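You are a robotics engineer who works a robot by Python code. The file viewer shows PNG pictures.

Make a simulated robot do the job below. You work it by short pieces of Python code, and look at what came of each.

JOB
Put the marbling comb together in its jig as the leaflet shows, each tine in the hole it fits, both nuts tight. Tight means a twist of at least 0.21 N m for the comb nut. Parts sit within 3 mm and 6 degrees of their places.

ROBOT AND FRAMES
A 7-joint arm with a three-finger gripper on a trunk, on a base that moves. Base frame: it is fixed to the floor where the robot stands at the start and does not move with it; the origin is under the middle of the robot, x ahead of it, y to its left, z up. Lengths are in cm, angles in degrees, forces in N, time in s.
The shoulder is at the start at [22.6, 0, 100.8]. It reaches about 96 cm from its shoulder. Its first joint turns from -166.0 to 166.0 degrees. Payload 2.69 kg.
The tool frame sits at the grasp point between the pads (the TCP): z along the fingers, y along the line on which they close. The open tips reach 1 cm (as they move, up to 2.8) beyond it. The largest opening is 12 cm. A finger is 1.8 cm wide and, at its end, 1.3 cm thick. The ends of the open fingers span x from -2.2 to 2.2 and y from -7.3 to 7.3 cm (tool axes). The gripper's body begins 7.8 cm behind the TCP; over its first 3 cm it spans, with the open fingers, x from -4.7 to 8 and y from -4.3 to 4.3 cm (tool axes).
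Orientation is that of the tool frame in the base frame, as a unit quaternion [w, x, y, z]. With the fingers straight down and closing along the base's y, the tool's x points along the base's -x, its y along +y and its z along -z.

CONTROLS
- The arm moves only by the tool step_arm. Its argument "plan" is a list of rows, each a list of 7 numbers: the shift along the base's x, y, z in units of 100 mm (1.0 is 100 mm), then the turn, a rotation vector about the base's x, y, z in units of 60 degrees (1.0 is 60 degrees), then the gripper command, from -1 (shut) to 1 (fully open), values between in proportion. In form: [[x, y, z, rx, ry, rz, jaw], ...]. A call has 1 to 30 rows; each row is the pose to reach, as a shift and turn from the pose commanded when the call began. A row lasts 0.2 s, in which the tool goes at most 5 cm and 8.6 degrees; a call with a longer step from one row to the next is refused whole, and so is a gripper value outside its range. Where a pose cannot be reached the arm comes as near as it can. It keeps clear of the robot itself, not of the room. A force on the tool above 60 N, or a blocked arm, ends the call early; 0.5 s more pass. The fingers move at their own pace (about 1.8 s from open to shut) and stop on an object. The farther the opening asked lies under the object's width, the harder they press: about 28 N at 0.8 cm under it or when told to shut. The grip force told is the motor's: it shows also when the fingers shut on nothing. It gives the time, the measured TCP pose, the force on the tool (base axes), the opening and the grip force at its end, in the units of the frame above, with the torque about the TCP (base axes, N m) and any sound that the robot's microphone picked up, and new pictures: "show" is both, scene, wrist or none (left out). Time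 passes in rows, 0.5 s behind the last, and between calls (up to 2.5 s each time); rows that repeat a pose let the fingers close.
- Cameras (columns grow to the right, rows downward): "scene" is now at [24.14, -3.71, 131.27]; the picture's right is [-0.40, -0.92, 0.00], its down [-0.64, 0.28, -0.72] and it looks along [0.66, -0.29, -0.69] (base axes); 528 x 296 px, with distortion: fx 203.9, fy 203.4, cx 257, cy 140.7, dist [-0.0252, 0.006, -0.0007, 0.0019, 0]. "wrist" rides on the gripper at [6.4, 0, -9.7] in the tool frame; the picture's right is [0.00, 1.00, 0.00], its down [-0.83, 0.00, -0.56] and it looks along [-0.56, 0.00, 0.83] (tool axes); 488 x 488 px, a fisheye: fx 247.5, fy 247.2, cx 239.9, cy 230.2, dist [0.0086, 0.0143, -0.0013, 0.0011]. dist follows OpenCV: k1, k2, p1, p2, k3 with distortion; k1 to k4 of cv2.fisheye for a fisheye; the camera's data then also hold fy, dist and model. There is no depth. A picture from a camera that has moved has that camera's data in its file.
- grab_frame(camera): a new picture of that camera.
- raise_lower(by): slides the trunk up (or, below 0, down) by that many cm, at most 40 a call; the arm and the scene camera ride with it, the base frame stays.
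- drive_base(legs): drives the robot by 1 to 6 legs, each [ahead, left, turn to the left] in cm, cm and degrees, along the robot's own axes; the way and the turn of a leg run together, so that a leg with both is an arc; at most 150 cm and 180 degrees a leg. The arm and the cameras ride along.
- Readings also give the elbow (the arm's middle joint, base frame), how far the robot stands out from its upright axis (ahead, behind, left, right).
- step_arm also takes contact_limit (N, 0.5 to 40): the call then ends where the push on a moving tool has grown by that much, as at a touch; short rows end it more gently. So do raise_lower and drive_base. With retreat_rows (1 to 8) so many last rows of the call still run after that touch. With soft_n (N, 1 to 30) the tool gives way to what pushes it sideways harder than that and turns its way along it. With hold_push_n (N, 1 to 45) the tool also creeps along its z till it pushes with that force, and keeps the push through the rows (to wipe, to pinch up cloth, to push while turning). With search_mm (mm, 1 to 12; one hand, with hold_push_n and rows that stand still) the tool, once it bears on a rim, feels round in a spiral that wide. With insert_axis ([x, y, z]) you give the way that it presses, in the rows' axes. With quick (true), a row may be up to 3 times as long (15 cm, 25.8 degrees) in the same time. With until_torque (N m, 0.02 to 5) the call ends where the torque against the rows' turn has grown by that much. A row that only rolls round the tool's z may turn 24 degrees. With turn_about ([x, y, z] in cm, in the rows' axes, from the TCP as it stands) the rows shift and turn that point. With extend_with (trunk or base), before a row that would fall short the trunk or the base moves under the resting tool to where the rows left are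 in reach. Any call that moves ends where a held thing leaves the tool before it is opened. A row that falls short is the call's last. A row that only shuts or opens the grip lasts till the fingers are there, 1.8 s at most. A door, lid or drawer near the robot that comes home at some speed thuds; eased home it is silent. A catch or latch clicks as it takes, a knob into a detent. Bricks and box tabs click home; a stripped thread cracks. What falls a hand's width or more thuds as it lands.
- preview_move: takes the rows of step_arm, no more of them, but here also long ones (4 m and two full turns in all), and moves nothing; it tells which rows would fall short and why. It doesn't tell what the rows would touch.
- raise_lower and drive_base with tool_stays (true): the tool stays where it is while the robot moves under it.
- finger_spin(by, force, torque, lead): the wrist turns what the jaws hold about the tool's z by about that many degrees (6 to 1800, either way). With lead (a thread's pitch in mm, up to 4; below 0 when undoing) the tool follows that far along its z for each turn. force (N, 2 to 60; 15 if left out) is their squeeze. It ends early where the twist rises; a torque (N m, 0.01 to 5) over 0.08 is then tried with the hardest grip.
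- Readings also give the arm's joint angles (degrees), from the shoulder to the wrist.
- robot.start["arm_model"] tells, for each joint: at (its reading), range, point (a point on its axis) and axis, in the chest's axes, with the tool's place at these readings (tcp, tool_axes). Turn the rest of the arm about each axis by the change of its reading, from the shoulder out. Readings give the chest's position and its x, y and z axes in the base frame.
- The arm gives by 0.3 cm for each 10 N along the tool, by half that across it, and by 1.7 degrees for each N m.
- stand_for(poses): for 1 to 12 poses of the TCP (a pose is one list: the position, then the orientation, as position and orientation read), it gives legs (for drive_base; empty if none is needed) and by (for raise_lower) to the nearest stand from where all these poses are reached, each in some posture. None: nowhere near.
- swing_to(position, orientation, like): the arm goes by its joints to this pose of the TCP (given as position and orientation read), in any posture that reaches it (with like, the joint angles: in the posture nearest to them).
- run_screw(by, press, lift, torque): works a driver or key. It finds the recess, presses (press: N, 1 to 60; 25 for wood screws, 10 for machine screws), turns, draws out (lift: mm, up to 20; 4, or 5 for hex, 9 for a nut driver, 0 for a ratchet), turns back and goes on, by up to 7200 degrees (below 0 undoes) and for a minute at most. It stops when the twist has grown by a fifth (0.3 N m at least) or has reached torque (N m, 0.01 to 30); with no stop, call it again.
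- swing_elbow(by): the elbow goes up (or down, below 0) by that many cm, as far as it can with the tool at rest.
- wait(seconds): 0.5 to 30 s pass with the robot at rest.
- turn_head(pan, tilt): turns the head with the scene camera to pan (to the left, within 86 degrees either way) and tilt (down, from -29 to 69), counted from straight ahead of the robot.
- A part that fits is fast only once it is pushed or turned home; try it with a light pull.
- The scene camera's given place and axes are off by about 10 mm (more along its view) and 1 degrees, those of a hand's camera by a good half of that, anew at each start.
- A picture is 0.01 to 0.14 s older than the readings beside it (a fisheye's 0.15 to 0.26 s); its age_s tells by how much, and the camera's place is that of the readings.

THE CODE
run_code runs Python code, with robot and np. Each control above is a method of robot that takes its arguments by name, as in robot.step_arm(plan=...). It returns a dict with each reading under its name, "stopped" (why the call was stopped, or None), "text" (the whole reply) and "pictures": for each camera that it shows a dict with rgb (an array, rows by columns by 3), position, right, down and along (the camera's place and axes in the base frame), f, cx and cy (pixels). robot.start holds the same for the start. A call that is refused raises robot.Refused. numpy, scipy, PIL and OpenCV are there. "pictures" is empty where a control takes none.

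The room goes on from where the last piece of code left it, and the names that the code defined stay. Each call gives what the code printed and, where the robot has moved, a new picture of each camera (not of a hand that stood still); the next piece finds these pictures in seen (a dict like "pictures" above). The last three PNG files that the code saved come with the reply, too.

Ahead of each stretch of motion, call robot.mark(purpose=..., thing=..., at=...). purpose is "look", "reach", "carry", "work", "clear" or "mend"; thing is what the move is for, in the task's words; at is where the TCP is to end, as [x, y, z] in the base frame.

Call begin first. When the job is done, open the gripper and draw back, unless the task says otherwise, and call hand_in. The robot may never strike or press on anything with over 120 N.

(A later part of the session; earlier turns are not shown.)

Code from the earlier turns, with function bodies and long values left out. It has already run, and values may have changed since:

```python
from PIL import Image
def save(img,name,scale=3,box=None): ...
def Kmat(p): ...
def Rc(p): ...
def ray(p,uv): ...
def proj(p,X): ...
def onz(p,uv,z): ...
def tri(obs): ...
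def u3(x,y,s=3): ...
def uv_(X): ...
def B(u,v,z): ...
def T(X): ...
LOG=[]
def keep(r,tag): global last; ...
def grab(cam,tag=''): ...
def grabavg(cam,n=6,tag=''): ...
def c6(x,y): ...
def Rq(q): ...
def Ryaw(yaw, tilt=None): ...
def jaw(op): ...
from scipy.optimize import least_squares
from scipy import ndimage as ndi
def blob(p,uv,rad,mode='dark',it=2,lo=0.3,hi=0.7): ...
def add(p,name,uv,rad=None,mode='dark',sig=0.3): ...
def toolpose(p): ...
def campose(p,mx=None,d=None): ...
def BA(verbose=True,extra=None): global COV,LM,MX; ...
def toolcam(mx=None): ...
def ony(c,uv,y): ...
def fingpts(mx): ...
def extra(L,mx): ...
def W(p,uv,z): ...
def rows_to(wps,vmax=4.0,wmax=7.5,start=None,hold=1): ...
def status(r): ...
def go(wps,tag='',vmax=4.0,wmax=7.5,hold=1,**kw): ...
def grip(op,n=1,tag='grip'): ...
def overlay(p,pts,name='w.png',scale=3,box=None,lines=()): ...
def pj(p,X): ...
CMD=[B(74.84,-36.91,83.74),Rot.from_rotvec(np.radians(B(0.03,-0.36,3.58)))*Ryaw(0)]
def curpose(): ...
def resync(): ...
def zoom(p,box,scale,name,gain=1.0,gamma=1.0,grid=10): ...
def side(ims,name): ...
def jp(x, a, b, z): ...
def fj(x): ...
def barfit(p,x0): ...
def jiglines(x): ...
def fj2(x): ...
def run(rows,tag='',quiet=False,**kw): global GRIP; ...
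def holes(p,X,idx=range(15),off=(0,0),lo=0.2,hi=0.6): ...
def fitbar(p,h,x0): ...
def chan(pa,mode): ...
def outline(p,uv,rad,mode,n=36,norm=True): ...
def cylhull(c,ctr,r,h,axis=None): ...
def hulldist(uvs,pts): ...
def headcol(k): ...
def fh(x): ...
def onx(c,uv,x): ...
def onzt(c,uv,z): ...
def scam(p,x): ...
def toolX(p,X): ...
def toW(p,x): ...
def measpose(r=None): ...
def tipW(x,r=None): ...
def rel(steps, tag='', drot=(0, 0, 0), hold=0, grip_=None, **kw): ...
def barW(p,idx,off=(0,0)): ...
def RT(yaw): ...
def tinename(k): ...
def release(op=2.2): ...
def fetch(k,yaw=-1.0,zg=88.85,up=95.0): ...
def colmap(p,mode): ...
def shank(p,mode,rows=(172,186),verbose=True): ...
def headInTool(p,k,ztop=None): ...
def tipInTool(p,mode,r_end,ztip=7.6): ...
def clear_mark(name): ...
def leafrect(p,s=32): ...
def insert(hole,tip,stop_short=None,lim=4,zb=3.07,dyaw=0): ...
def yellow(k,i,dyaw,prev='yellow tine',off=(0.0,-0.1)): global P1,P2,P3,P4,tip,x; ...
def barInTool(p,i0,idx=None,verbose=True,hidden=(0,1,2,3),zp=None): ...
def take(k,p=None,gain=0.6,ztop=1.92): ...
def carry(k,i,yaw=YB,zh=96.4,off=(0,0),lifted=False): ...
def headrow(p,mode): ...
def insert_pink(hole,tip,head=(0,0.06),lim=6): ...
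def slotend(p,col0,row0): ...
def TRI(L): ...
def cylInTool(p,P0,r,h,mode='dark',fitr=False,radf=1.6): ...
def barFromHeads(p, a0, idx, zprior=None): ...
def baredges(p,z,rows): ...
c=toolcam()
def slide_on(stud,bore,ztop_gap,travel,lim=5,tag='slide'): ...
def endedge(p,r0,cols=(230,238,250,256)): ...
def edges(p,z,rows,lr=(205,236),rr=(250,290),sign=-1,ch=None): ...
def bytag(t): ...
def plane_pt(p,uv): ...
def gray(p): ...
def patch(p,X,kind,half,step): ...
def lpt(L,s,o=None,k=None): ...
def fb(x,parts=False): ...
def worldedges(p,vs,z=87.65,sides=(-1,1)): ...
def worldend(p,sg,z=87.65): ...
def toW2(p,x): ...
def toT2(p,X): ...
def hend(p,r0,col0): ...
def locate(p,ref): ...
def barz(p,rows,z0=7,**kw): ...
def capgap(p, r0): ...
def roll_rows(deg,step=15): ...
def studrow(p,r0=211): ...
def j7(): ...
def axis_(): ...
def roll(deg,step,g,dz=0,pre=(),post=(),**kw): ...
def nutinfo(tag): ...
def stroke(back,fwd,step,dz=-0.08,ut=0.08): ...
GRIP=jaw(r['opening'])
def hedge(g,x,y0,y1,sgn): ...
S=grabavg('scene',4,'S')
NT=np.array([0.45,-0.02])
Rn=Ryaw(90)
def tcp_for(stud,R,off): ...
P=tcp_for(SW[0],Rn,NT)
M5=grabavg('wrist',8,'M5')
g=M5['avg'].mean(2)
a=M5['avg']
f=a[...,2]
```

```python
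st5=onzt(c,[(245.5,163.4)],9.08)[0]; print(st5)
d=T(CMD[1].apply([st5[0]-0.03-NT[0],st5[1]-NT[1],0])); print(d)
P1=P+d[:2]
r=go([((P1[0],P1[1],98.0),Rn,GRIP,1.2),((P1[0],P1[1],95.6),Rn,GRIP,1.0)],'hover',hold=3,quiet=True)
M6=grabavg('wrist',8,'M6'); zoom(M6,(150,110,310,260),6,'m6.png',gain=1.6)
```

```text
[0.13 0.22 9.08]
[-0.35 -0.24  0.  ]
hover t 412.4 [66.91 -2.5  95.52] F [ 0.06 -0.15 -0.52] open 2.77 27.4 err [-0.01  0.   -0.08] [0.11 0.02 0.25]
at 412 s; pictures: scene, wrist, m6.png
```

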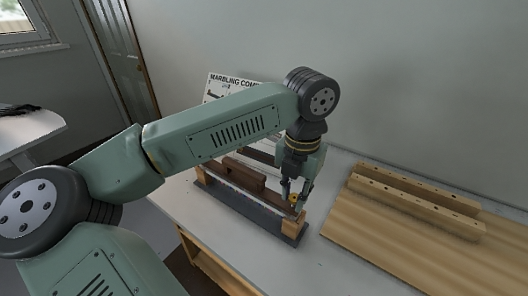

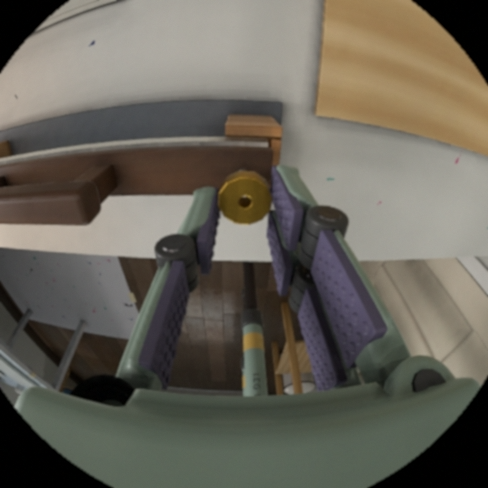

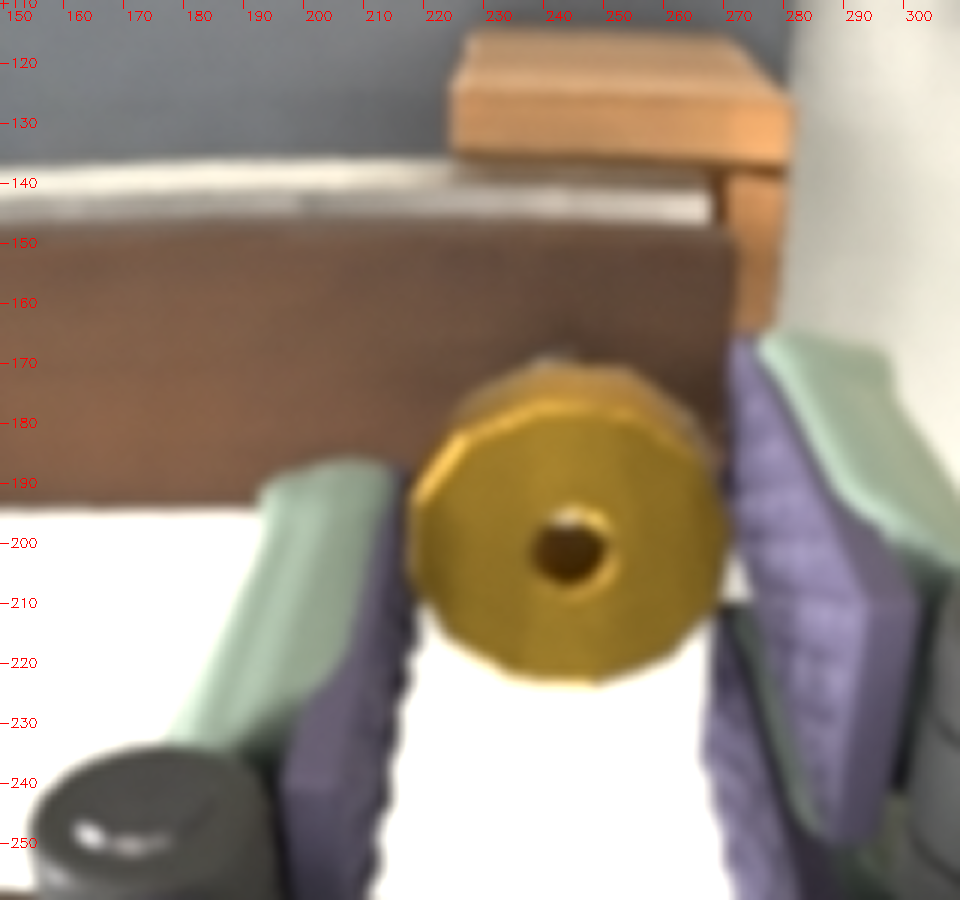

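```python
def vedge(g,y,x0,x1,sgn):
    xs=np.arange(x0,x1,0.1); pr=np.mean([ndi.map_coordinates(g,[xs*0+y+k,xs],order=3) for k in(-1,0,1)],0); d=sgn*np.gradient(ndi.gaussian_filter1d(pr,5)); return xs[np.argmax(d)]
g5=M5['avg'].mean(2); g6=M6['avg'].mean(2); r5=M5['avg'][...,0]; r6=M6['avg'][...,0]
for dz in (-0.15,0,0.15):
    z5=100.5-89.92+dz; z6=95.6-89.92+dz
    a5=np.array([onzt(c,[(x,hedge(g5,x,169,180,1))],z5)[0] for x in range(170,222,6)]); a6=np.array([onzt(c,[(x,hedge(g6,x,188,200,1))],z6)[0] for x in range(150,190,5)])
    b5=np.array([onzt(c,[(x,hedge(g5,x,135,143,-1))],z5+0.6)[0] for x in range(236,263,4)]); b6=np.array([onzt(c,[(x,hedge(g6,x,143,152,-1))],z6+0.6)[0] for x in range(232,265,4)])
    e5=np.array([onzt(c,[(vedge(r5,y,264,272,1),y)],z5)[0] for y in range(143,162,3)]); e6=np.array([onzt(c,[(vedge(r6,y,268,276,1),y)],z6)[0] for y in range(152,163,2)])
    k5=onzt(c,[(vedge(g5,135.5,262,270,-1),135.5)],z5+1.8)[0]; k6=onzt(c,[(vedge(g6,144,264,272,-1),144)],z6+1.8)[0]
    s5=onzt(c,[(245.5,163.4)],z5-1.5)[0]
    print(dz,'near edge',a5[:,0].mean().round(2),a6[:,0].mean().round(2),'far',b5[:,0].mean().round(2),b6[:,0].mean().round(2),'end',e5[:,1].mean().round(2),e6[:,1].mean().round(2),'bar end',k5[1].round(2),k6[1].round(2),'stud5',s5[:2])
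    print('    stud6 x',(s5[0]+a6[:,0].mean()-a5[:,0].mean()).round(2),(s5[0]+b6[:,0].mean()-b5[:,0].mean()).round(2),'y',(s5[1]+e6[:,1].mean()-e5[:,1].mean()).round(2),(s5[1]+k6[1]-k5[1]).round(2),' base edge',onzt(c,[(242.3,169)],z6)[0])
o=outline(M6,(244.5,201),33,'gold',72,norm=False); o=o[o[:,1]>208]
A=onzt(c,o,1.93); print(least_squares(lambda x:np.hypot(A[:,0]-x[0],A[:,1]-x[1])-1.37,[0,0],loss='cauchy',f_scale=0.03).x, onzt(c,[(244.6,201.8)],1.93))
zoom(M6,(210,155,280,230),13,'m6.png',gain=1.6)
```

```text
-0.15 near edge -1.29 -0.86 far 1.84 2.28 end 2.13 1.74 bar end 2.04 1.65 stud5 [0.18 0.22]
    stud6 x 0.62 0.62 y -0.17 -0.17  base edge [ 0.93 -0.09  5.53]
0 near edge -1.34 -0.93 far 1.8 2.24 end 2.15 1.77 bar end 2.06 1.67 stud5 [0.13 0.22]
    stud6 x 0.55 0.57 y -0.16 -0.17  base edge [ 0.88 -0.09  5.68]
0.15 near edge -1.4 -1.0 far 1.77 2.2 end 2.17 1.79 bar end 2.07 1.69 stud5 [0.09 0.23]
    stud6 x 0.49 0.51 y -0.15 -0.16  base edge [ 0.83 -0.08  5.83]
[ 0.52 -0.04] [[ 0.46 -0.01  1.93]]
at 412 s; pictures: m6.png
```

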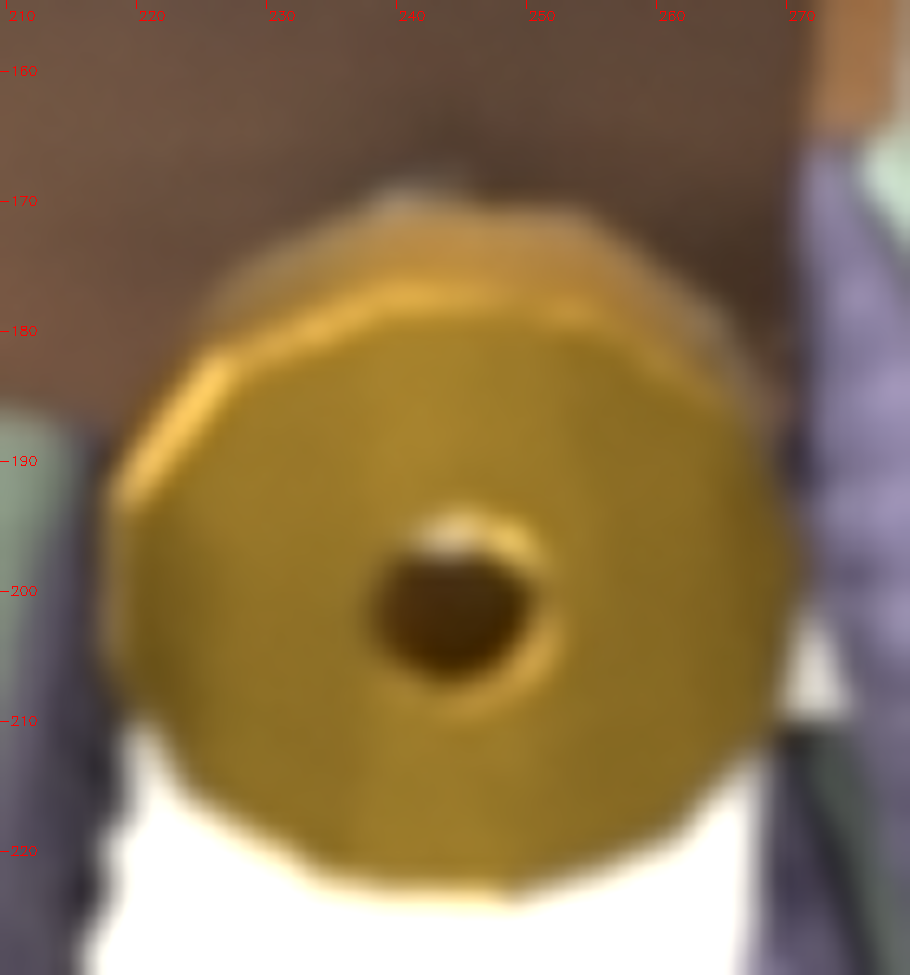

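```python
robot.mark(purpose='carry',thing='second comb nut',at=[float(v) for v in B(P1[0]+0.05,P1[1]+0.1,93.6)])
left=slide_on((0.53,-0.115),(0.48,-0.02),1.05,1.98,lim=4)
M7=grabavg('wrist',8,'M7'); zoom(M7,(195,150,295,250),9,'m7.png',gain=1.6)
```

```text
slide t 415.3 [67.11 -2.44 93.59] F [ 0.37  0.15 -0.6 ] open 2.77 27.1 err [ 0.14 -0.03  0.  ] [0.11 0.02 0.14] stopped in row 12: the force on the tool 
   corr [0.05 0.09] went 2.01 of 1.98
at 415 s; pictures: scene, wrist, m7.png
```

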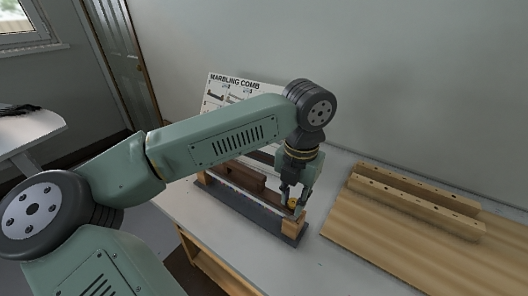

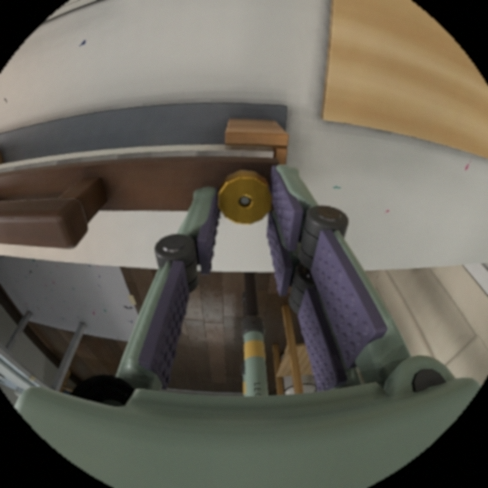

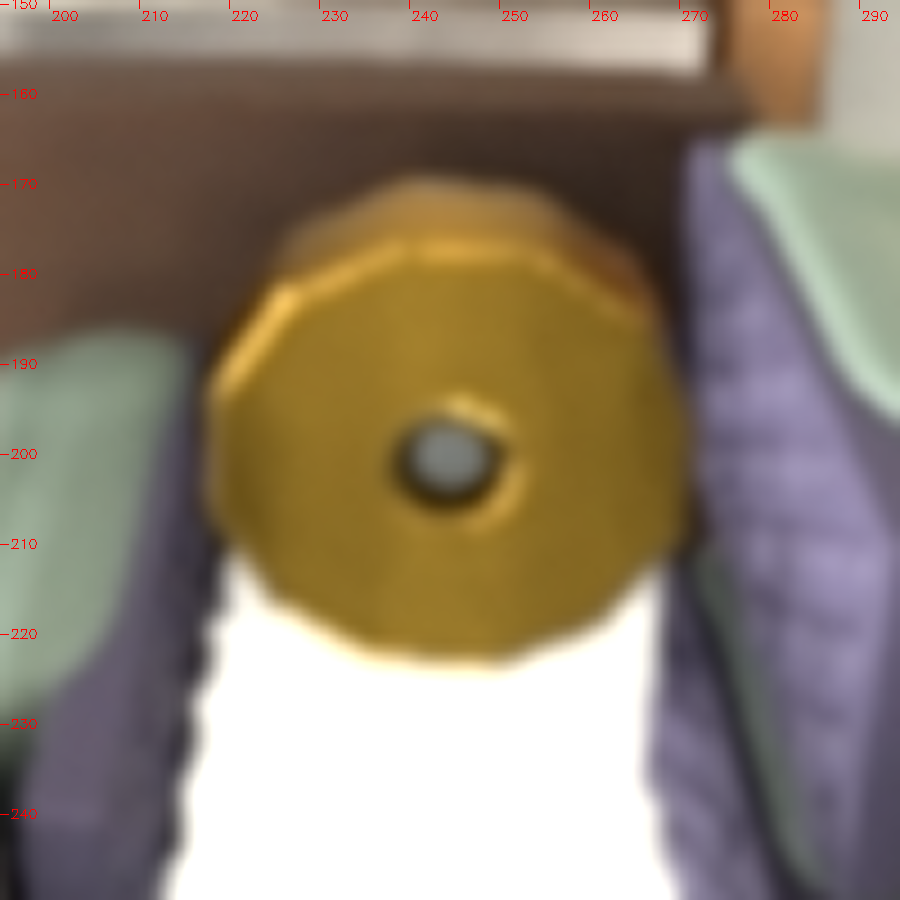

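```python
robot.mark(purpose='work',thing='second comb nut',at=[float(v) for v in B(67.6,-2.4,93.3)])
print(last['joints allow a turn about the tool\'s z of'], j7())
piv=CMD[1].apply([0.5,-0.02,2.4]); a0=j7(); NUT2=T(np.array(last['position'])+piv); print('nut axis',NUT2)
r=run(roll(198,8.2,GRIP),'start',hold_push_n=4,until_torque=0.2,turn_about=[float(v) for v in piv])
TURNED=j7()-a0; print('turned',TURNED); print(r['text'][:900])
M8=grabavg('wrist',8,'M8'); zoom(M8,(195,150,295,250),9,'m8.png',gain=1.6)
```

```text
[210.0, -50.0] -34.4
nut axis [67.61 -2.42 91.19]
t 420.9 uvz [68.07 -2.59 93.61] rot [  -0.04   -0.3  -107.73] F [ 1.61 -2.58  5.  ] M [-0.04  0.03  0.05] open 2.73 grip 26.3 stopped None
   joints [-85.2, 86.8, 60.0, 122.8, 75.5, 116.3, 157.4] elbow [ 41.51  15.82 100.07] trunk 3.3
   meas-cmd [0. 0. 0.] [0. 0. 0.]
turned 191.8
time: 420.9
position: [61.95, -28.33, 93.61]
orientation: [0.001, 0.343, 0.939, -0.002]
contact_force: [0.5, -3.0, 5.0]
ft_torque: [-0.03, 0.04, 0.05]
opening: 2.73
grasp_force: 26.3
joint angles: [-85.2, 86.8, 60.0, 122.8, 75.5, 116.3, 157.4]
elbow: [44.41, -1.19, 100.07]
joints allow a turn about the tool's z of: [10.0, -180.0]
trunk travel left (down, up): [-58.0, 3.3]
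robot x, y, heading: [3.89, -23.9, -22.5]
stands out: [60.3, 30.6, 42.6, 30.6]
chest position: [15.74, -28.3, 100.31]
chest axes: [[0.924, -0.3825, 0.0001], [0.3825, 0.924, 0.0004], [-0.0002, -0.0003, 1.0]]
head pan, tilt: [35.0, 36.1]
at 421 s; pictures: scene, wrist, m8.png
```

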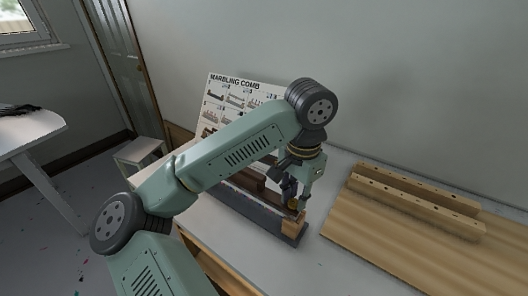

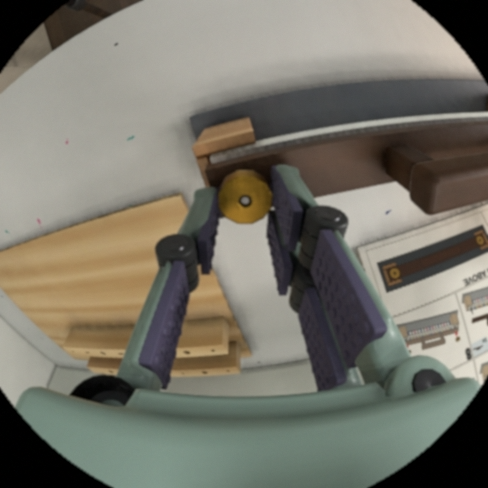

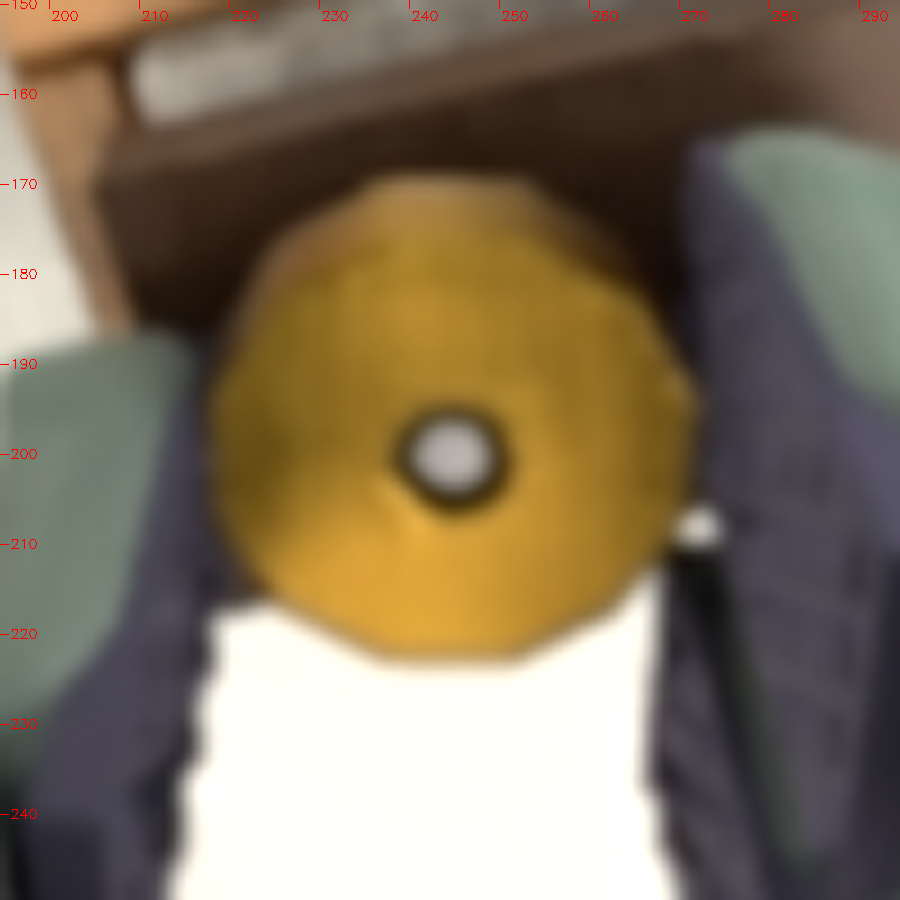

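```python
print([j['range'] for j in robot.start['arm_model']['joints']] if 'joints' in robot.start['arm_model'] else robot.start['arm_model'])
TURNED=198
sh=CMD[1].apply([0.46,0.0,0.25])/10; ax=axis_()
ang=[-8]+list(-8-np.cumsum(np.r_[[22]*13,6.0]))
print(ang[-1])
rows=[[0,0,0,0,0,0,jaw(3.6)]]+[[float(v) for v in sh]+[float(v) for v in ax*t/60]+[jaw(3.6)] for t in ang]
r=run(rows,'back',quiet=True); print(j7())
M9=nutinfo('M9'); zoom(M9,(195,160,295,260),9,'m9.png',gain=1.6)
```

```text
{'at': [5.85, 115.66, 57.08, 122.15, 50.32, 100.6, 40.49], 'range': [[-164.0, 164.0], [-66.0, 124.0], [-147.0, 147.0], [2.0, 147.0], [-164.0, 164.0], [-115.0, 115.0], [-172.0, 172.0]], 'point': [[10.0, 0.0, 10.0], [10.0, 0.0, 0.0], [19.68, -0.99, 4.68], [41.15, -6.17, 17.32], [34.62, -15.31, 21.66], [16.31, -30.93, 26.17], [16.31, -30.93, 19.17]], 'axis': [[0.0, 0.0, -1.0], [-0.1018, -0.9948, 0.0], [0.8967, -0.0918, 0.4331], [0.3063, -0.5777, -0.7566], [-0.7478, -0.6379, 0.1842], [0.6489, -0.7608, -0.0002], [-0.0003, 0.0, -1.0]], 'slides': [False, False, False, False, False, False, False], 'tcp': [16.3, -30.93, 2.63], 'tool_axes': [[-1.0, 0.0004, 0.0003], [0.0004, 1.0, 0.0], [-0.0003, 0.0, -1.0]]}
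-300.0
back t 425.5 [67.46 -2.42 93.21] F [ 0.34 -0.29 -0.6 ] open 3.65 0.1 err [-0.17  0.03 -0.15] [ 0.22 -0.13 -0.17]  
-133.2
   stud px [245.13 213.23] nut [-0.13  0.01  1.37] stud above nut -0.04
at 426 s; pictures: scene, wrist, m9.png
```

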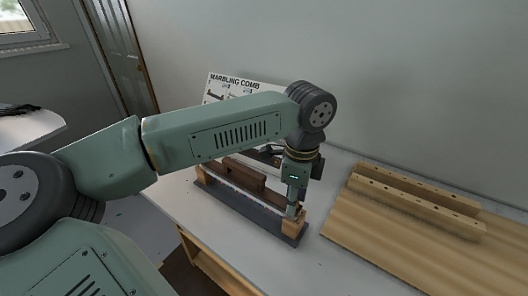

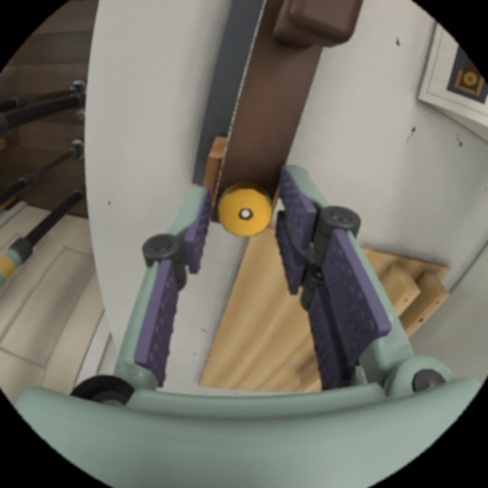

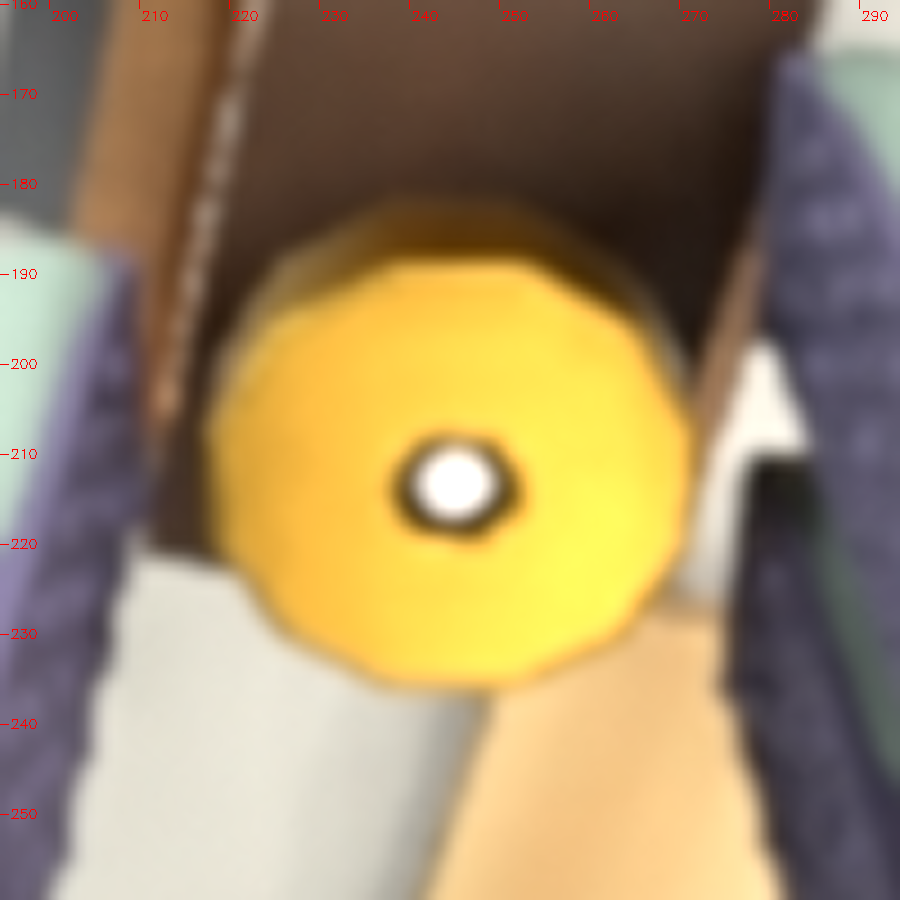

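```python
rows=roll(300,17,jaw(2.2),pre=(jaw(2.2),))
r=run(rows,'turn',until_torque=0.1); 
if not r['stopped']: TURNED+=300
print(TURNED,j7())
M10=nutinfo('M10'); zoom(M10,(195,160,295,260),9,'m10.png',gain=1.6)
```

```text
t 431.1 uvz [67.42 -2.43 93.1 ] rot [  -0.22    0.15 -108.09] F [ 0.92  0.38 -0.6 ] M [-0.07 -0.01 -0.02] open 2.66 grip 13.5 stopped None
   joints [-91.7, 98.4, 67.3, 123.7, 69.8, 103.8, 161.8] elbow [ 37.71  15.58 106.92] trunk 3.3
   meas-cmd [-0.21  0.02 -0.26] [ 0.22  0.35 -0.36]
498 161.8
   stud px [245.08 213.84] nut [-0.08  0.03  1.4 ] stud above nut 0.09
at 431 s; pictures: scene, wrist, m10.png
```

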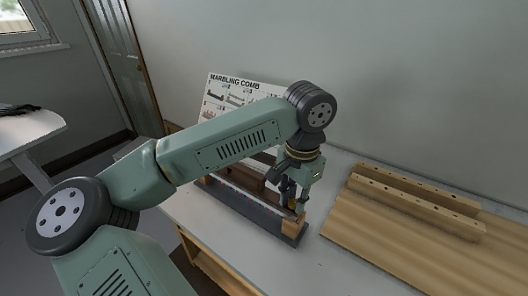

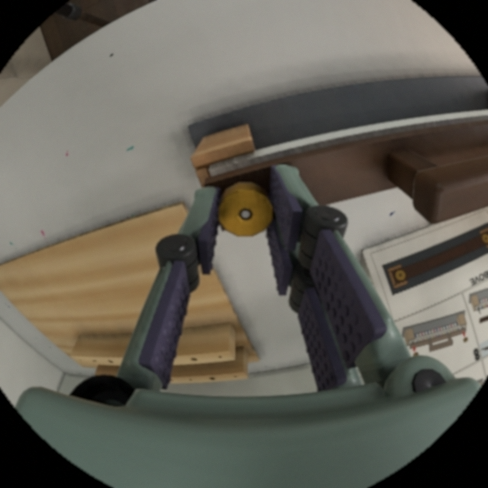

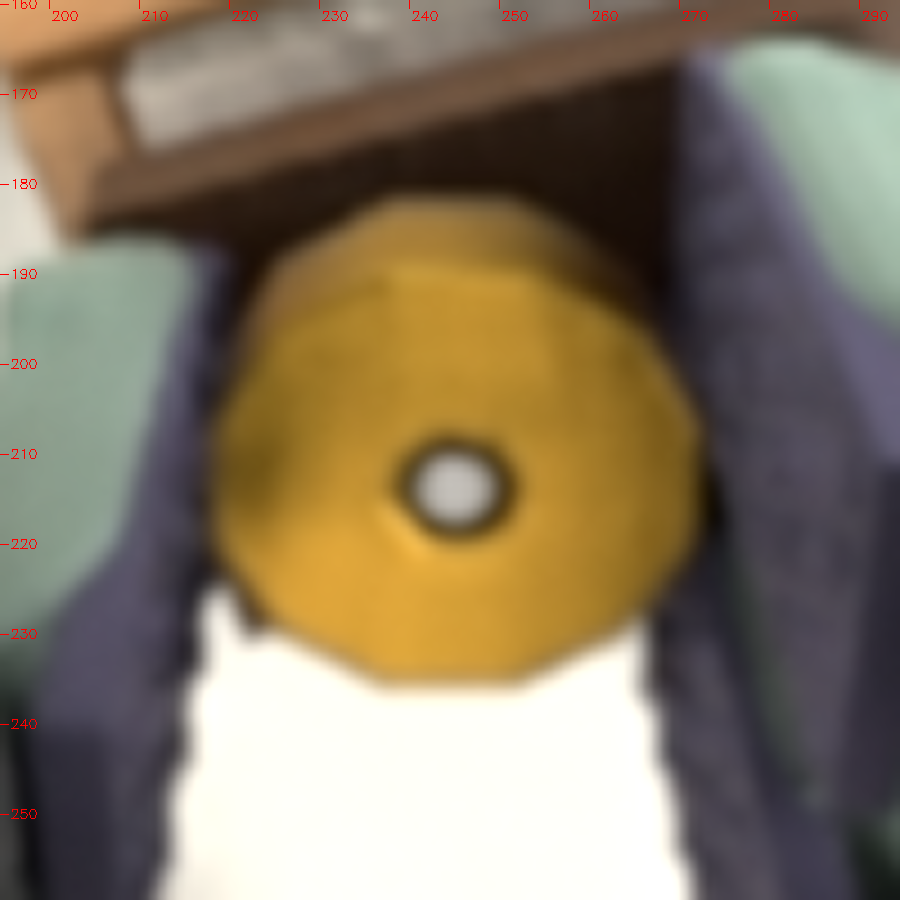

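```python
for k in range(2):
    r=stroke(330,330,20,dz=-0.06,ut=0.1)
    if r['stopped']: break
    TURNED+=330
    Mx=nutinfo('Mx')
print(TURNED,j7()); zoom(Mx,(195,160,295,260),9,'m10.png',gain=1.6)
```

```text
back t 436.9 [67.56 -2.29 93.09] F [ 0.08 -0.72  0.5 ] open 2.7 12.9 err [-0.07  0.16 -0.21] [ 0.31 -0.01 -0.08]  
t 440.9 uvz [67.54 -2.3  93.12] rot [  -0.15   -0.22 -107.84] F [-0.56 -2.83 -0.4 ] M [ 0.01  0.06 -0.01] open 2.68 grip 13.2 stopped None
   joints [-92.4, 99.5, 67.8, 123.5, 69.2, 102.6, 162.4] elbow [ 37.02  15.4  107.61] trunk 3.3
   meas-cmd [-0.09  0.14 -0.18] [-0.    0.11 -0.11]
   turned 324.7
   stud px [244.95 214.28] nut [-0.09  0.01  1.38] stud above nut 0.13
back t 445.9 [67.55 -2.34 93.09] F [-0.28 -0.11  1.  ] open 2.68 13.7 err [-0.09  0.11 -0.15] [0.11 0.15 0.08]  
t 450.3 uvz [67.57 -2.21 92.85] rot [  -0.18   -0.04 -107.59] F [ 0.24 -0.33 -0.3 ] M [-0.06  0.01 -0.02] open 2.68 grip 13.0 stopped None
   joints [-92.3, 99.2, 68.2, 123.8, 69.7, 102.5, 162.1] elbow [ 37.58  15.16 107.51] trunk 3.3
   meas-cmd [-0.06  0.24 -0.39] [0.11 0.23 0.15]
   turned 324.7
   stud px [245.83 213.13] nut [-0.07  0.03  1.39] stud above nut 0.05
1158 162.1
at 450 s; pictures: scene, wrist, m10.png
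```

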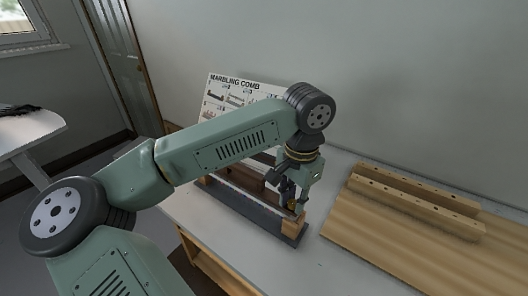

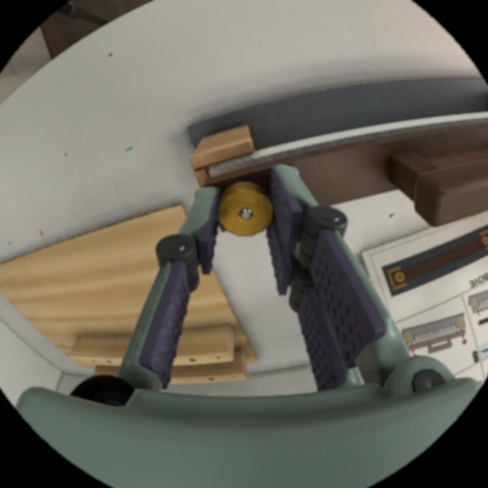

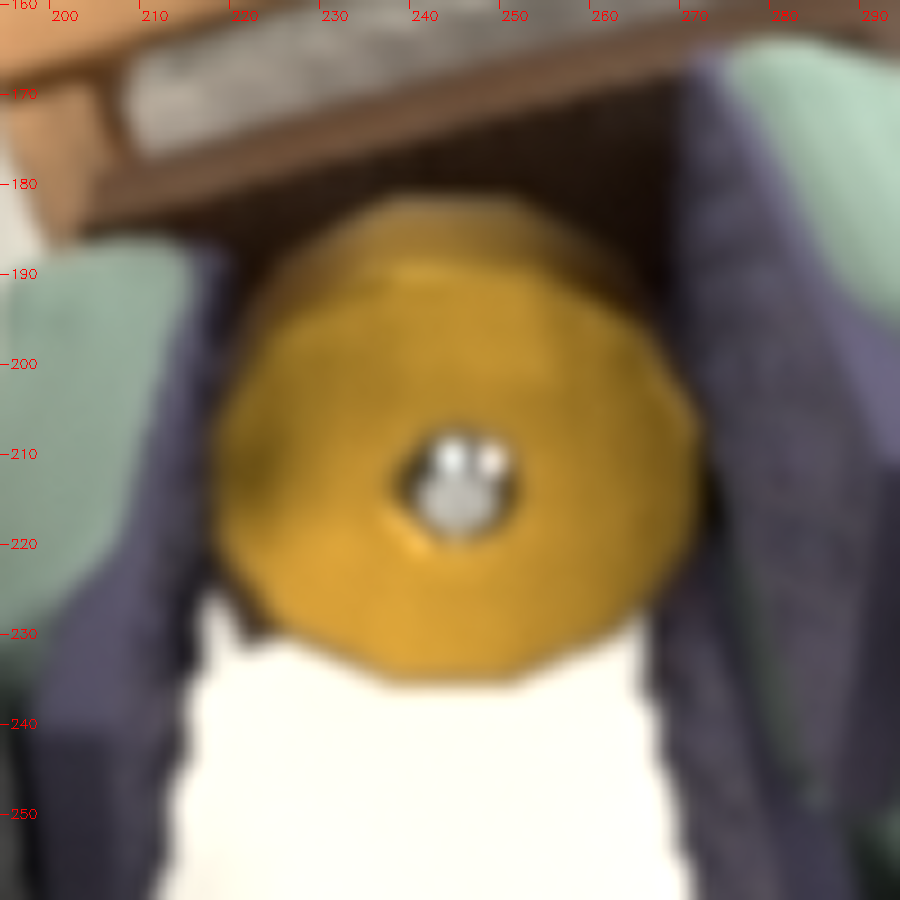

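```python
run(roll(-330,23,jaw(3.6),dz=-0.04,pre=(jaw(3.6),),post=(jaw(2.2),)),'back',quiet=True); a0=j7(); q0=Rq(last['orientation'])
ang=np.cumsum(np.r_[8,[16]*12,12,[7.5]*15]); print(len(ang),ang[-1])
ax=axis_(); rows=[[0,0,0]+[float(v) for v in ax*t/60]+[GRIP] for t in ang]
r=run(rows,'seat',until_torque=0.08); print('turned j7',j7()-a0)
Mx=nutinfo('Mx'); zoom(Mx,(195,160,295,260),9,'m10.png',gain=1.6)
```

```text
back t 456.0 [67.54 -2.43 92.93] F [ 0.08 -0.72  0.6 ] open 2.68 13.5 err [-0.09  0.02 -0.27] [ 0.2   0.01 -0.08]  
29 324.5
t 461.6 uvz [67.73 -2.36 92.96] rot [ -0.44   0.   -65.19] F [ 0.58 -0.63  0.4 ] M [ 0.05  0.   -0.08] open 2.68 grip 13.2 stopped stopped in row 25: the torque grew by the amount asked; the commanded pose is now the measured one
   joints [-93.3, 102.1, 69.5, 123.5, 68.0, 99.8, 120.8] elbow [ 36.46  14.93 109.09] trunk 3.3
   > stopped in row 25: the torque grew by the amount asked; the commanded pose is now the measured one
   meas-cmd [0. 0. 0.] [0. 0. 0.]
turned j7 283.2
   stud px [245.53 214.55] nut [-0.02  0.05  1.39] stud above nut 0.28
at 462 s; pictures: scene, wrist, m10.png
```

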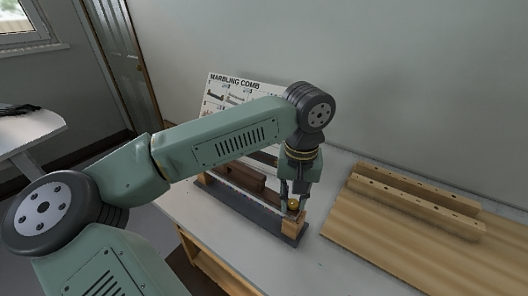

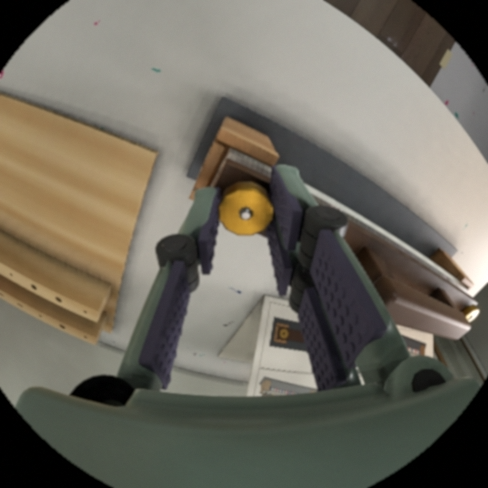

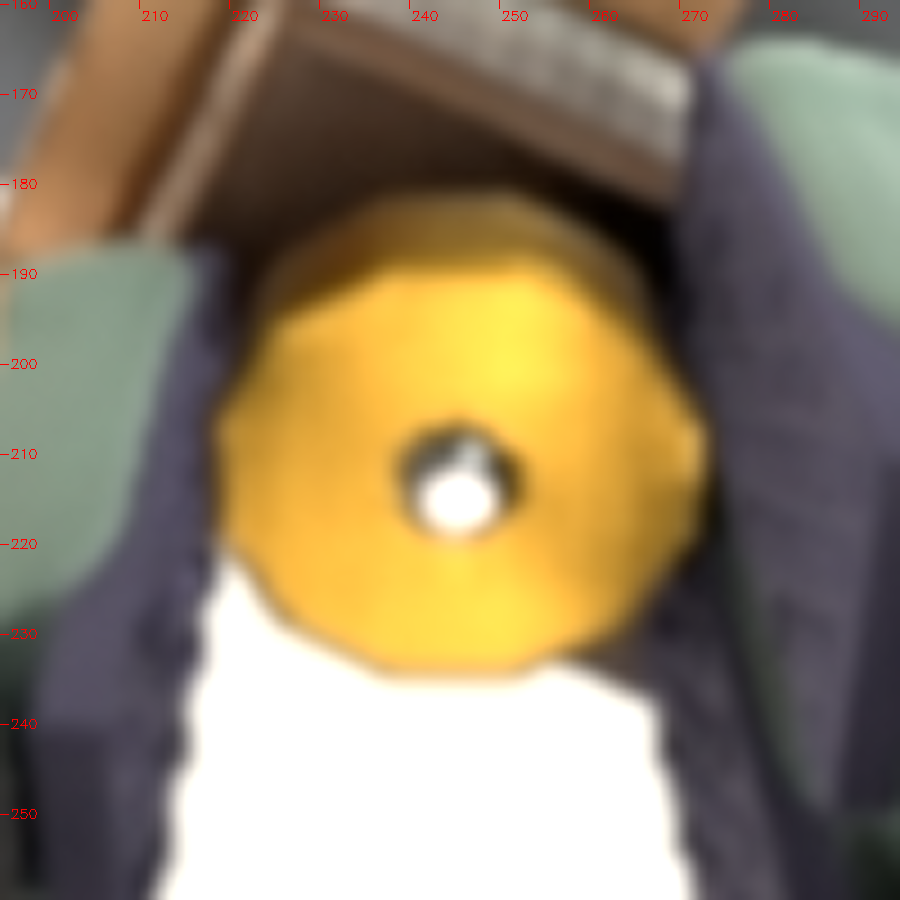

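```python
robot.mark(purpose='work',thing='second comb nut',at=[float(v) for v in last['position']])
r=keep(robot.finger_spin(by=100,force=25,torque=0.28,lead=1.0),'tighten'); print(r['text'])
resync(); GRIP=jaw(r['opening'])
Mx=nutinfo('Mt'); zoom(Mx,(195,160,295,260),9,'m10.png',gain=1.6)
```

```text
time: 493.8
position: [61.6, -27.99, 92.78]
orientation: [-0.004, -0.117, 0.993, 0.001]
contact_force: [-0.7, 0.5, 0.1]
mean force: [-0.1, -0.3, 0.18]
ft_torque: [0.01, 0.01, -0.04]
opening: 4.11
grasp_force: 0.1
joint angles: [-92.3, 100.4, 68.5, 123.2, 68.8, 102.0, 109.1]
elbow: [40.02, -0.13, 107.95]
trunk travel left (down, up): [-58.0, 3.3]
robot x, y, heading: [3.89, -23.9, -22.5]
stands out: [60.1, 30.6, 42.5, 30.6]
chest position: [15.74, -28.24, 99.96]
chest axes: [[0.924, -0.3824, 0.0], [0.3824, 0.924, 0.0], [0.0, 0.0, 1.0]]
head pan, tilt: [35.0, 36.1]
fingers rolled: 100.0
strokes: 4
   stud px [244.9  215.38] nut [-0.08  0.03  1.37] stud above nut 0.26
at 494 s; pictures: scene, wrist, m10.png
```

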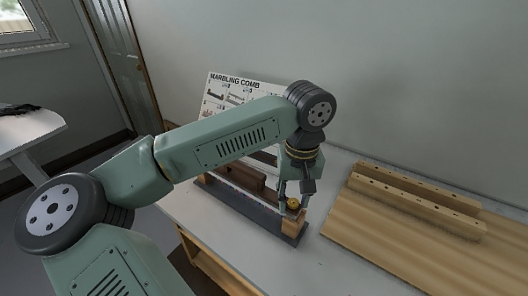

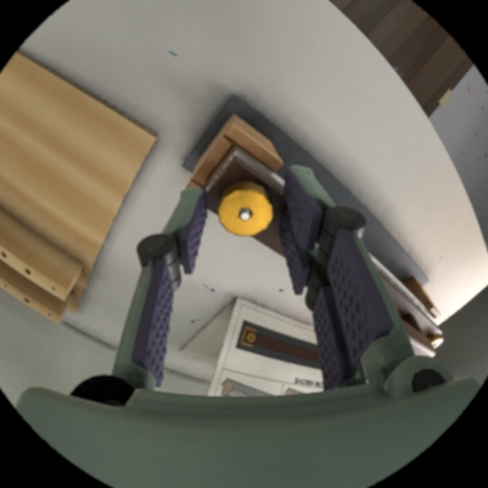

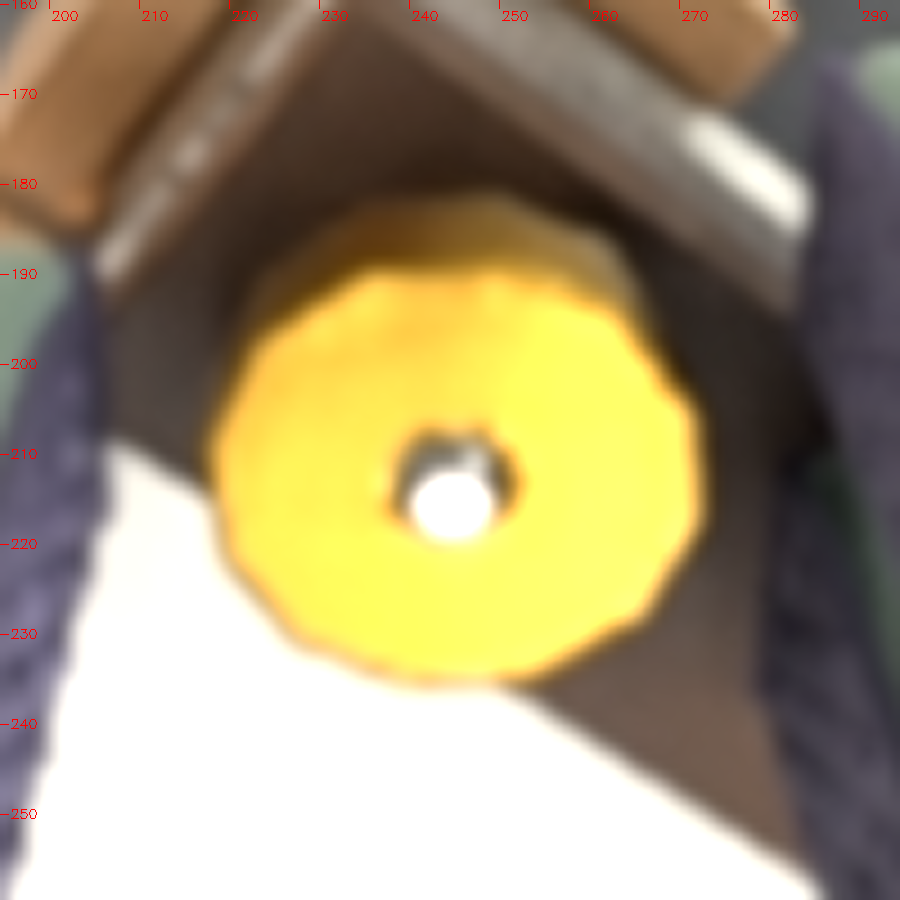

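```python
def nutang(p,z=1.72):
    o=outline(p,(245,212),33,'gold',144,norm=False); A=onzt(c,o,z)[:,:2]
    def res(x):
        d=A-x[:2]; th=np.arctan2(d[:,1],d[:,0])-x[3]; t=(th+np.pi/12)%(np.pi/6)-np.pi/12
        return np.hypot(*d.T)*np.cos(t)-x[2]
    best=min((least_squares(res,[-0.05,0,1.35,a],loss='cauchy',f_scale=0.015) for a in np.radians(np.arange(-15,15,5))),key=lambda s:s.cost)
    x=best.x; return np.round([x[0],x[1],x[2],(np.degrees(x[3])+15)%30-15],2)
for p in [q for q in LOG if 'avg' in q and q['cam']=='wrist'][-7:]:
    R=Rq(p['quat']); xa=T(R.apply([1,0,0])); cw=-np.degrees(np.arctan2(xa[1],xa[0])); a=nutang(p)
    print(p['tag'],p['opening'],'hand cw',round(cw,1),'nut',a,'world mod30',round((cw+a[3])%30,1))
print([ (q['id'],q['tag']) for q in LOG if 'avg' in q and q['cam']=='wrist'][-26:])
```

```text
M8 2.73 hand cw -162.3 nut [ 0.66 -0.03  1.3  -1.57] world mod30 16.2
M9 3.65 hand cw -102.1 nut [-0.09  0.    1.36  0.57] world mod30 18.5
M10 2.66 hand cw -161.9 nut [-0.08  0.02  1.37  0.32] world mod30 18.4
Mx 2.68 hand cw -162.2 nut [-0.08  0.01  1.36 -1.06] world mod30 16.8
Mx 2.68 hand cw -162.4 nut [-0.07  0.02  1.36 -1.94] world mod30 15.6
Mx 2.68 hand cw 155.2 nut [-0.06  0.04  1.33  0.29] world mod30 5.5
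Mt 4.11 hand cw 144.2 nut [-0.09  0.03  1.34 -6.1 ] world mod30 18.1
[(125, 'nut held'), (126, 'nut over stud'), (127, 'nut on tip'), (128, 'nut on thread'), (129, 'nut turned'), (130, 'nut pulled'), (131, 'nut spun'), (132, 'n'), (133, 'n1'), (134, 'n2'), (136, 'n3'), (137, 'tight'), (138, 'nutR hover'), (139, 'M2'), (140, 'M3'), (141, 'M4'), (143, 'M5'), (144, 'M6'), (145, 'M7'), (146, 'M8'), (147, 'M9'), (148, 'M10'), (149, 'Mx'), (150, 'Mx'), (151, 'Mx'), (152, 'Mt')]
at 494 s; pictures: none, as the robot has not moved
```

```python
robot.mark(purpose='work',thing='second comb nut',at=[float(v) for v in last['position']])
run(roll(-36,20,jaw(3.6),post=(jaw(1.8),)),'square',quiet=True); a0=j7(); print(last['ft_torque'])
ang=np.arange(1,30)*3.0; ax=axis_(); rows=[[0,0,0]+[float(v) for v in ax*t/60]+[GRIP] for t in ang]
r=run(rows,'tight',until_torque=0.26); print('turned j7',j7()-a0, r.get('sound'))
Mx=grabavg('wrist',8,'Mt2'); print(nutang(Mx)); zoom(Mx,(195,160,295,260),9,'m10.png',gain=1.3)
```

```text
square t 495.5 [67.57 -2.4  92.8 ] F [ 0.79 -1.4  -0.2 ] open 2.65 22.5 err [-0.04  0.    0.02] [-0.05 -0.14 -0.41]  
[0.0, -0.05, 0.02]
t 501.4 uvz [67.58 -2.47 92.8 ] rot [ -0.2    0.13 -59.22] F [-0.16 -0.93  0.  ] M [-0.02  0.   -0.08] open 2.65 grip 22.6 stopped stopped in row 15: the torque grew by the amount asked; the commanded pose is now the measured one
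   joints [-94.1, 104.1, 70.6, 123.8, 67.2, 97.7, 115.5] elbow [ 36.34  14.7  110.46] trunk 3.2
   > stopped in row 15: the torque grew by the amount asked; the commanded pose is now the measured one
   meas-cmd [0. 0. 0.] [0. 0. 0.]
turned j7 39.0 None
[-0.15  0.05  1.33 -6.12]
at 501 s; pictures: scene, wrist, m10.png
```

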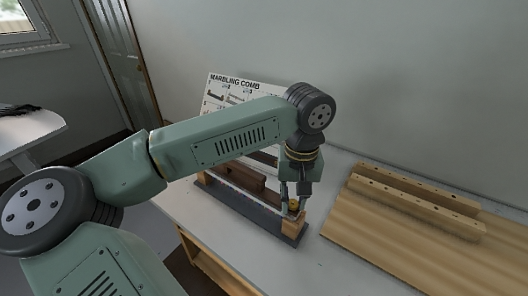

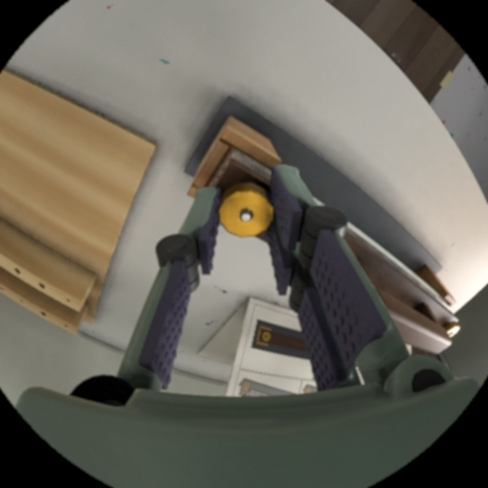

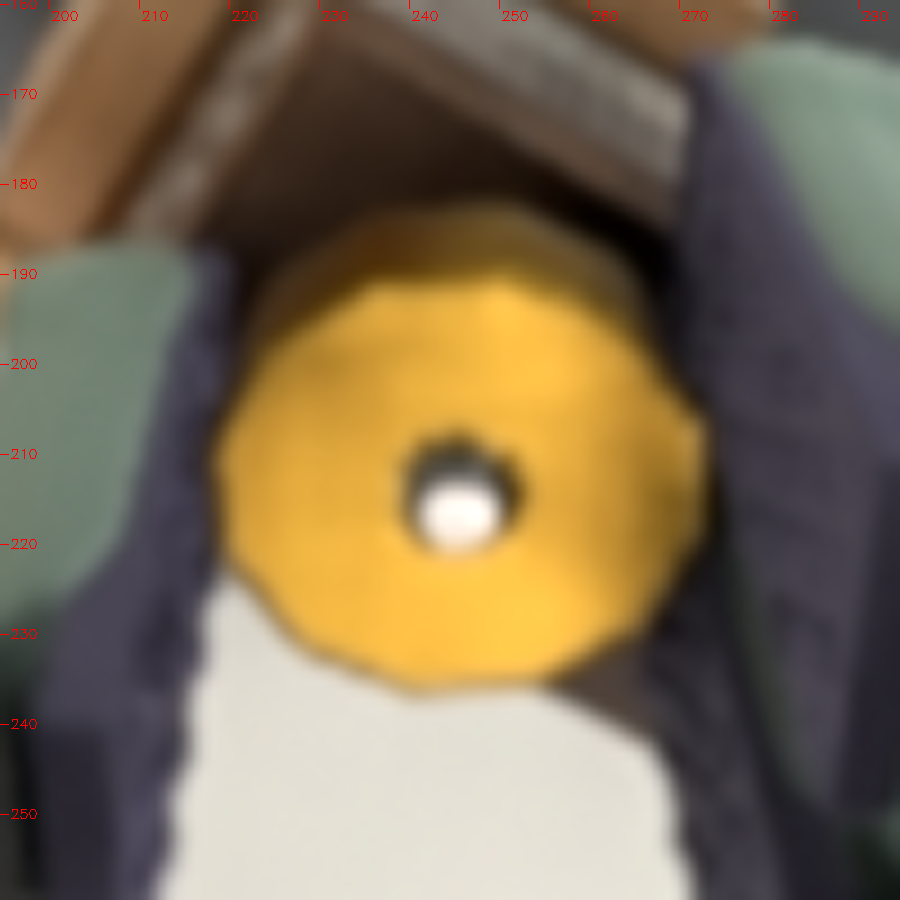

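```python
q=robot.grab_frame(camera='wrist'); print(list(q.keys()))
if 'ft_torque' in q:
    ms=np.array([robot.grab_frame(camera='wrist')['ft_torque'] for i in range(12)]); print(ms.mean(0),ms.std(0))
for i in (128,129,131,132,133,134,136,137,151,152,len(LOG)-1):
    p=LOG[i]
    if p['cam']!='wrist' or 'avg' not in p: continue
    R=Rq(p['quat']); xa=T(R.apply([1,0,0])); cw=-np.degrees(np.arctan2(xa[1],xa[0])); a=nutang(p)
    print(i,p['tag'],p['opening'],T(p['tcp']),'hand cw',round(cw,1),'nut',a,'world mod30',round((cw+a[3])%30,1))
ims=[zoom(LOG[i],(205,170,285,250),6,None,gain=1.2) for i in (136,137,151,152)]
Image.fromarray(np.vstack([np.hstack(ims[:2]),np.hstack(ims[2:])])).save('cmp.png')
```

```text
['stopped', 'text', 'taken', 'pictures']
128 nut on thread 2.68 [67.94 28.1  93.44] hand cw -89.4 nut [ 0.03  0.01  1.35 -0.77] world mod30 29.8
129 nut turned 2.68 [68.01 28.01 93.39] hand cw 135.2 nut [ 0.05  0.04  1.33 -0.24] world mod30 15.0
131 nut spun 4.08 [68.   28.03 93.2 ] hand cw 135.5 nut [-0.02  0.03  1.34 -0.91] world mod30 14.5
132 n 4.08 [68.   28.03 93.2 ] hand cw 135.5 nut [-0.02  0.03  1.34 -0.94] world mod30 14.5
133 n1 2.67 [68.06 28.02 93.18] hand cw 150.5 nut [ 0.    0.03  1.34 -1.46] world mod30 29.0
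134 n2 2.67 [68.03 27.94 93.14] hand cw 150.6 nut [ 0.08  0.05  1.34 -0.99] world mod30 29.6
136 n3 2.67 [67.89 28.08 92.94] hand cw 35.9 nut [-0.05  0.    1.37 -0.63] world mod30 5.2
137 tight 4.09 [67.95 27.95 92.85] hand cw 55.4 nut [-0.12  0.01  1.38 -6.45] world mod30 19.0
151 Mx 2.68 [67.73 -2.36 92.96] hand cw 155.2 nut [-0.06  0.04  1.33  0.29] world mod30 5.5
152 Mt 4.11 [67.62 -2.4  92.78] hand cw 144.2 nut [-0.09  0.03  1.34 -6.1 ] world mod30 18.1
153 Mt2 2.65 [67.58 -2.47 92.8 ] hand cw 149.2 nut [-0.15  0.05  1.33 -6.12] world mod30 23.1
at 501 s; pictures: cmp.png
```

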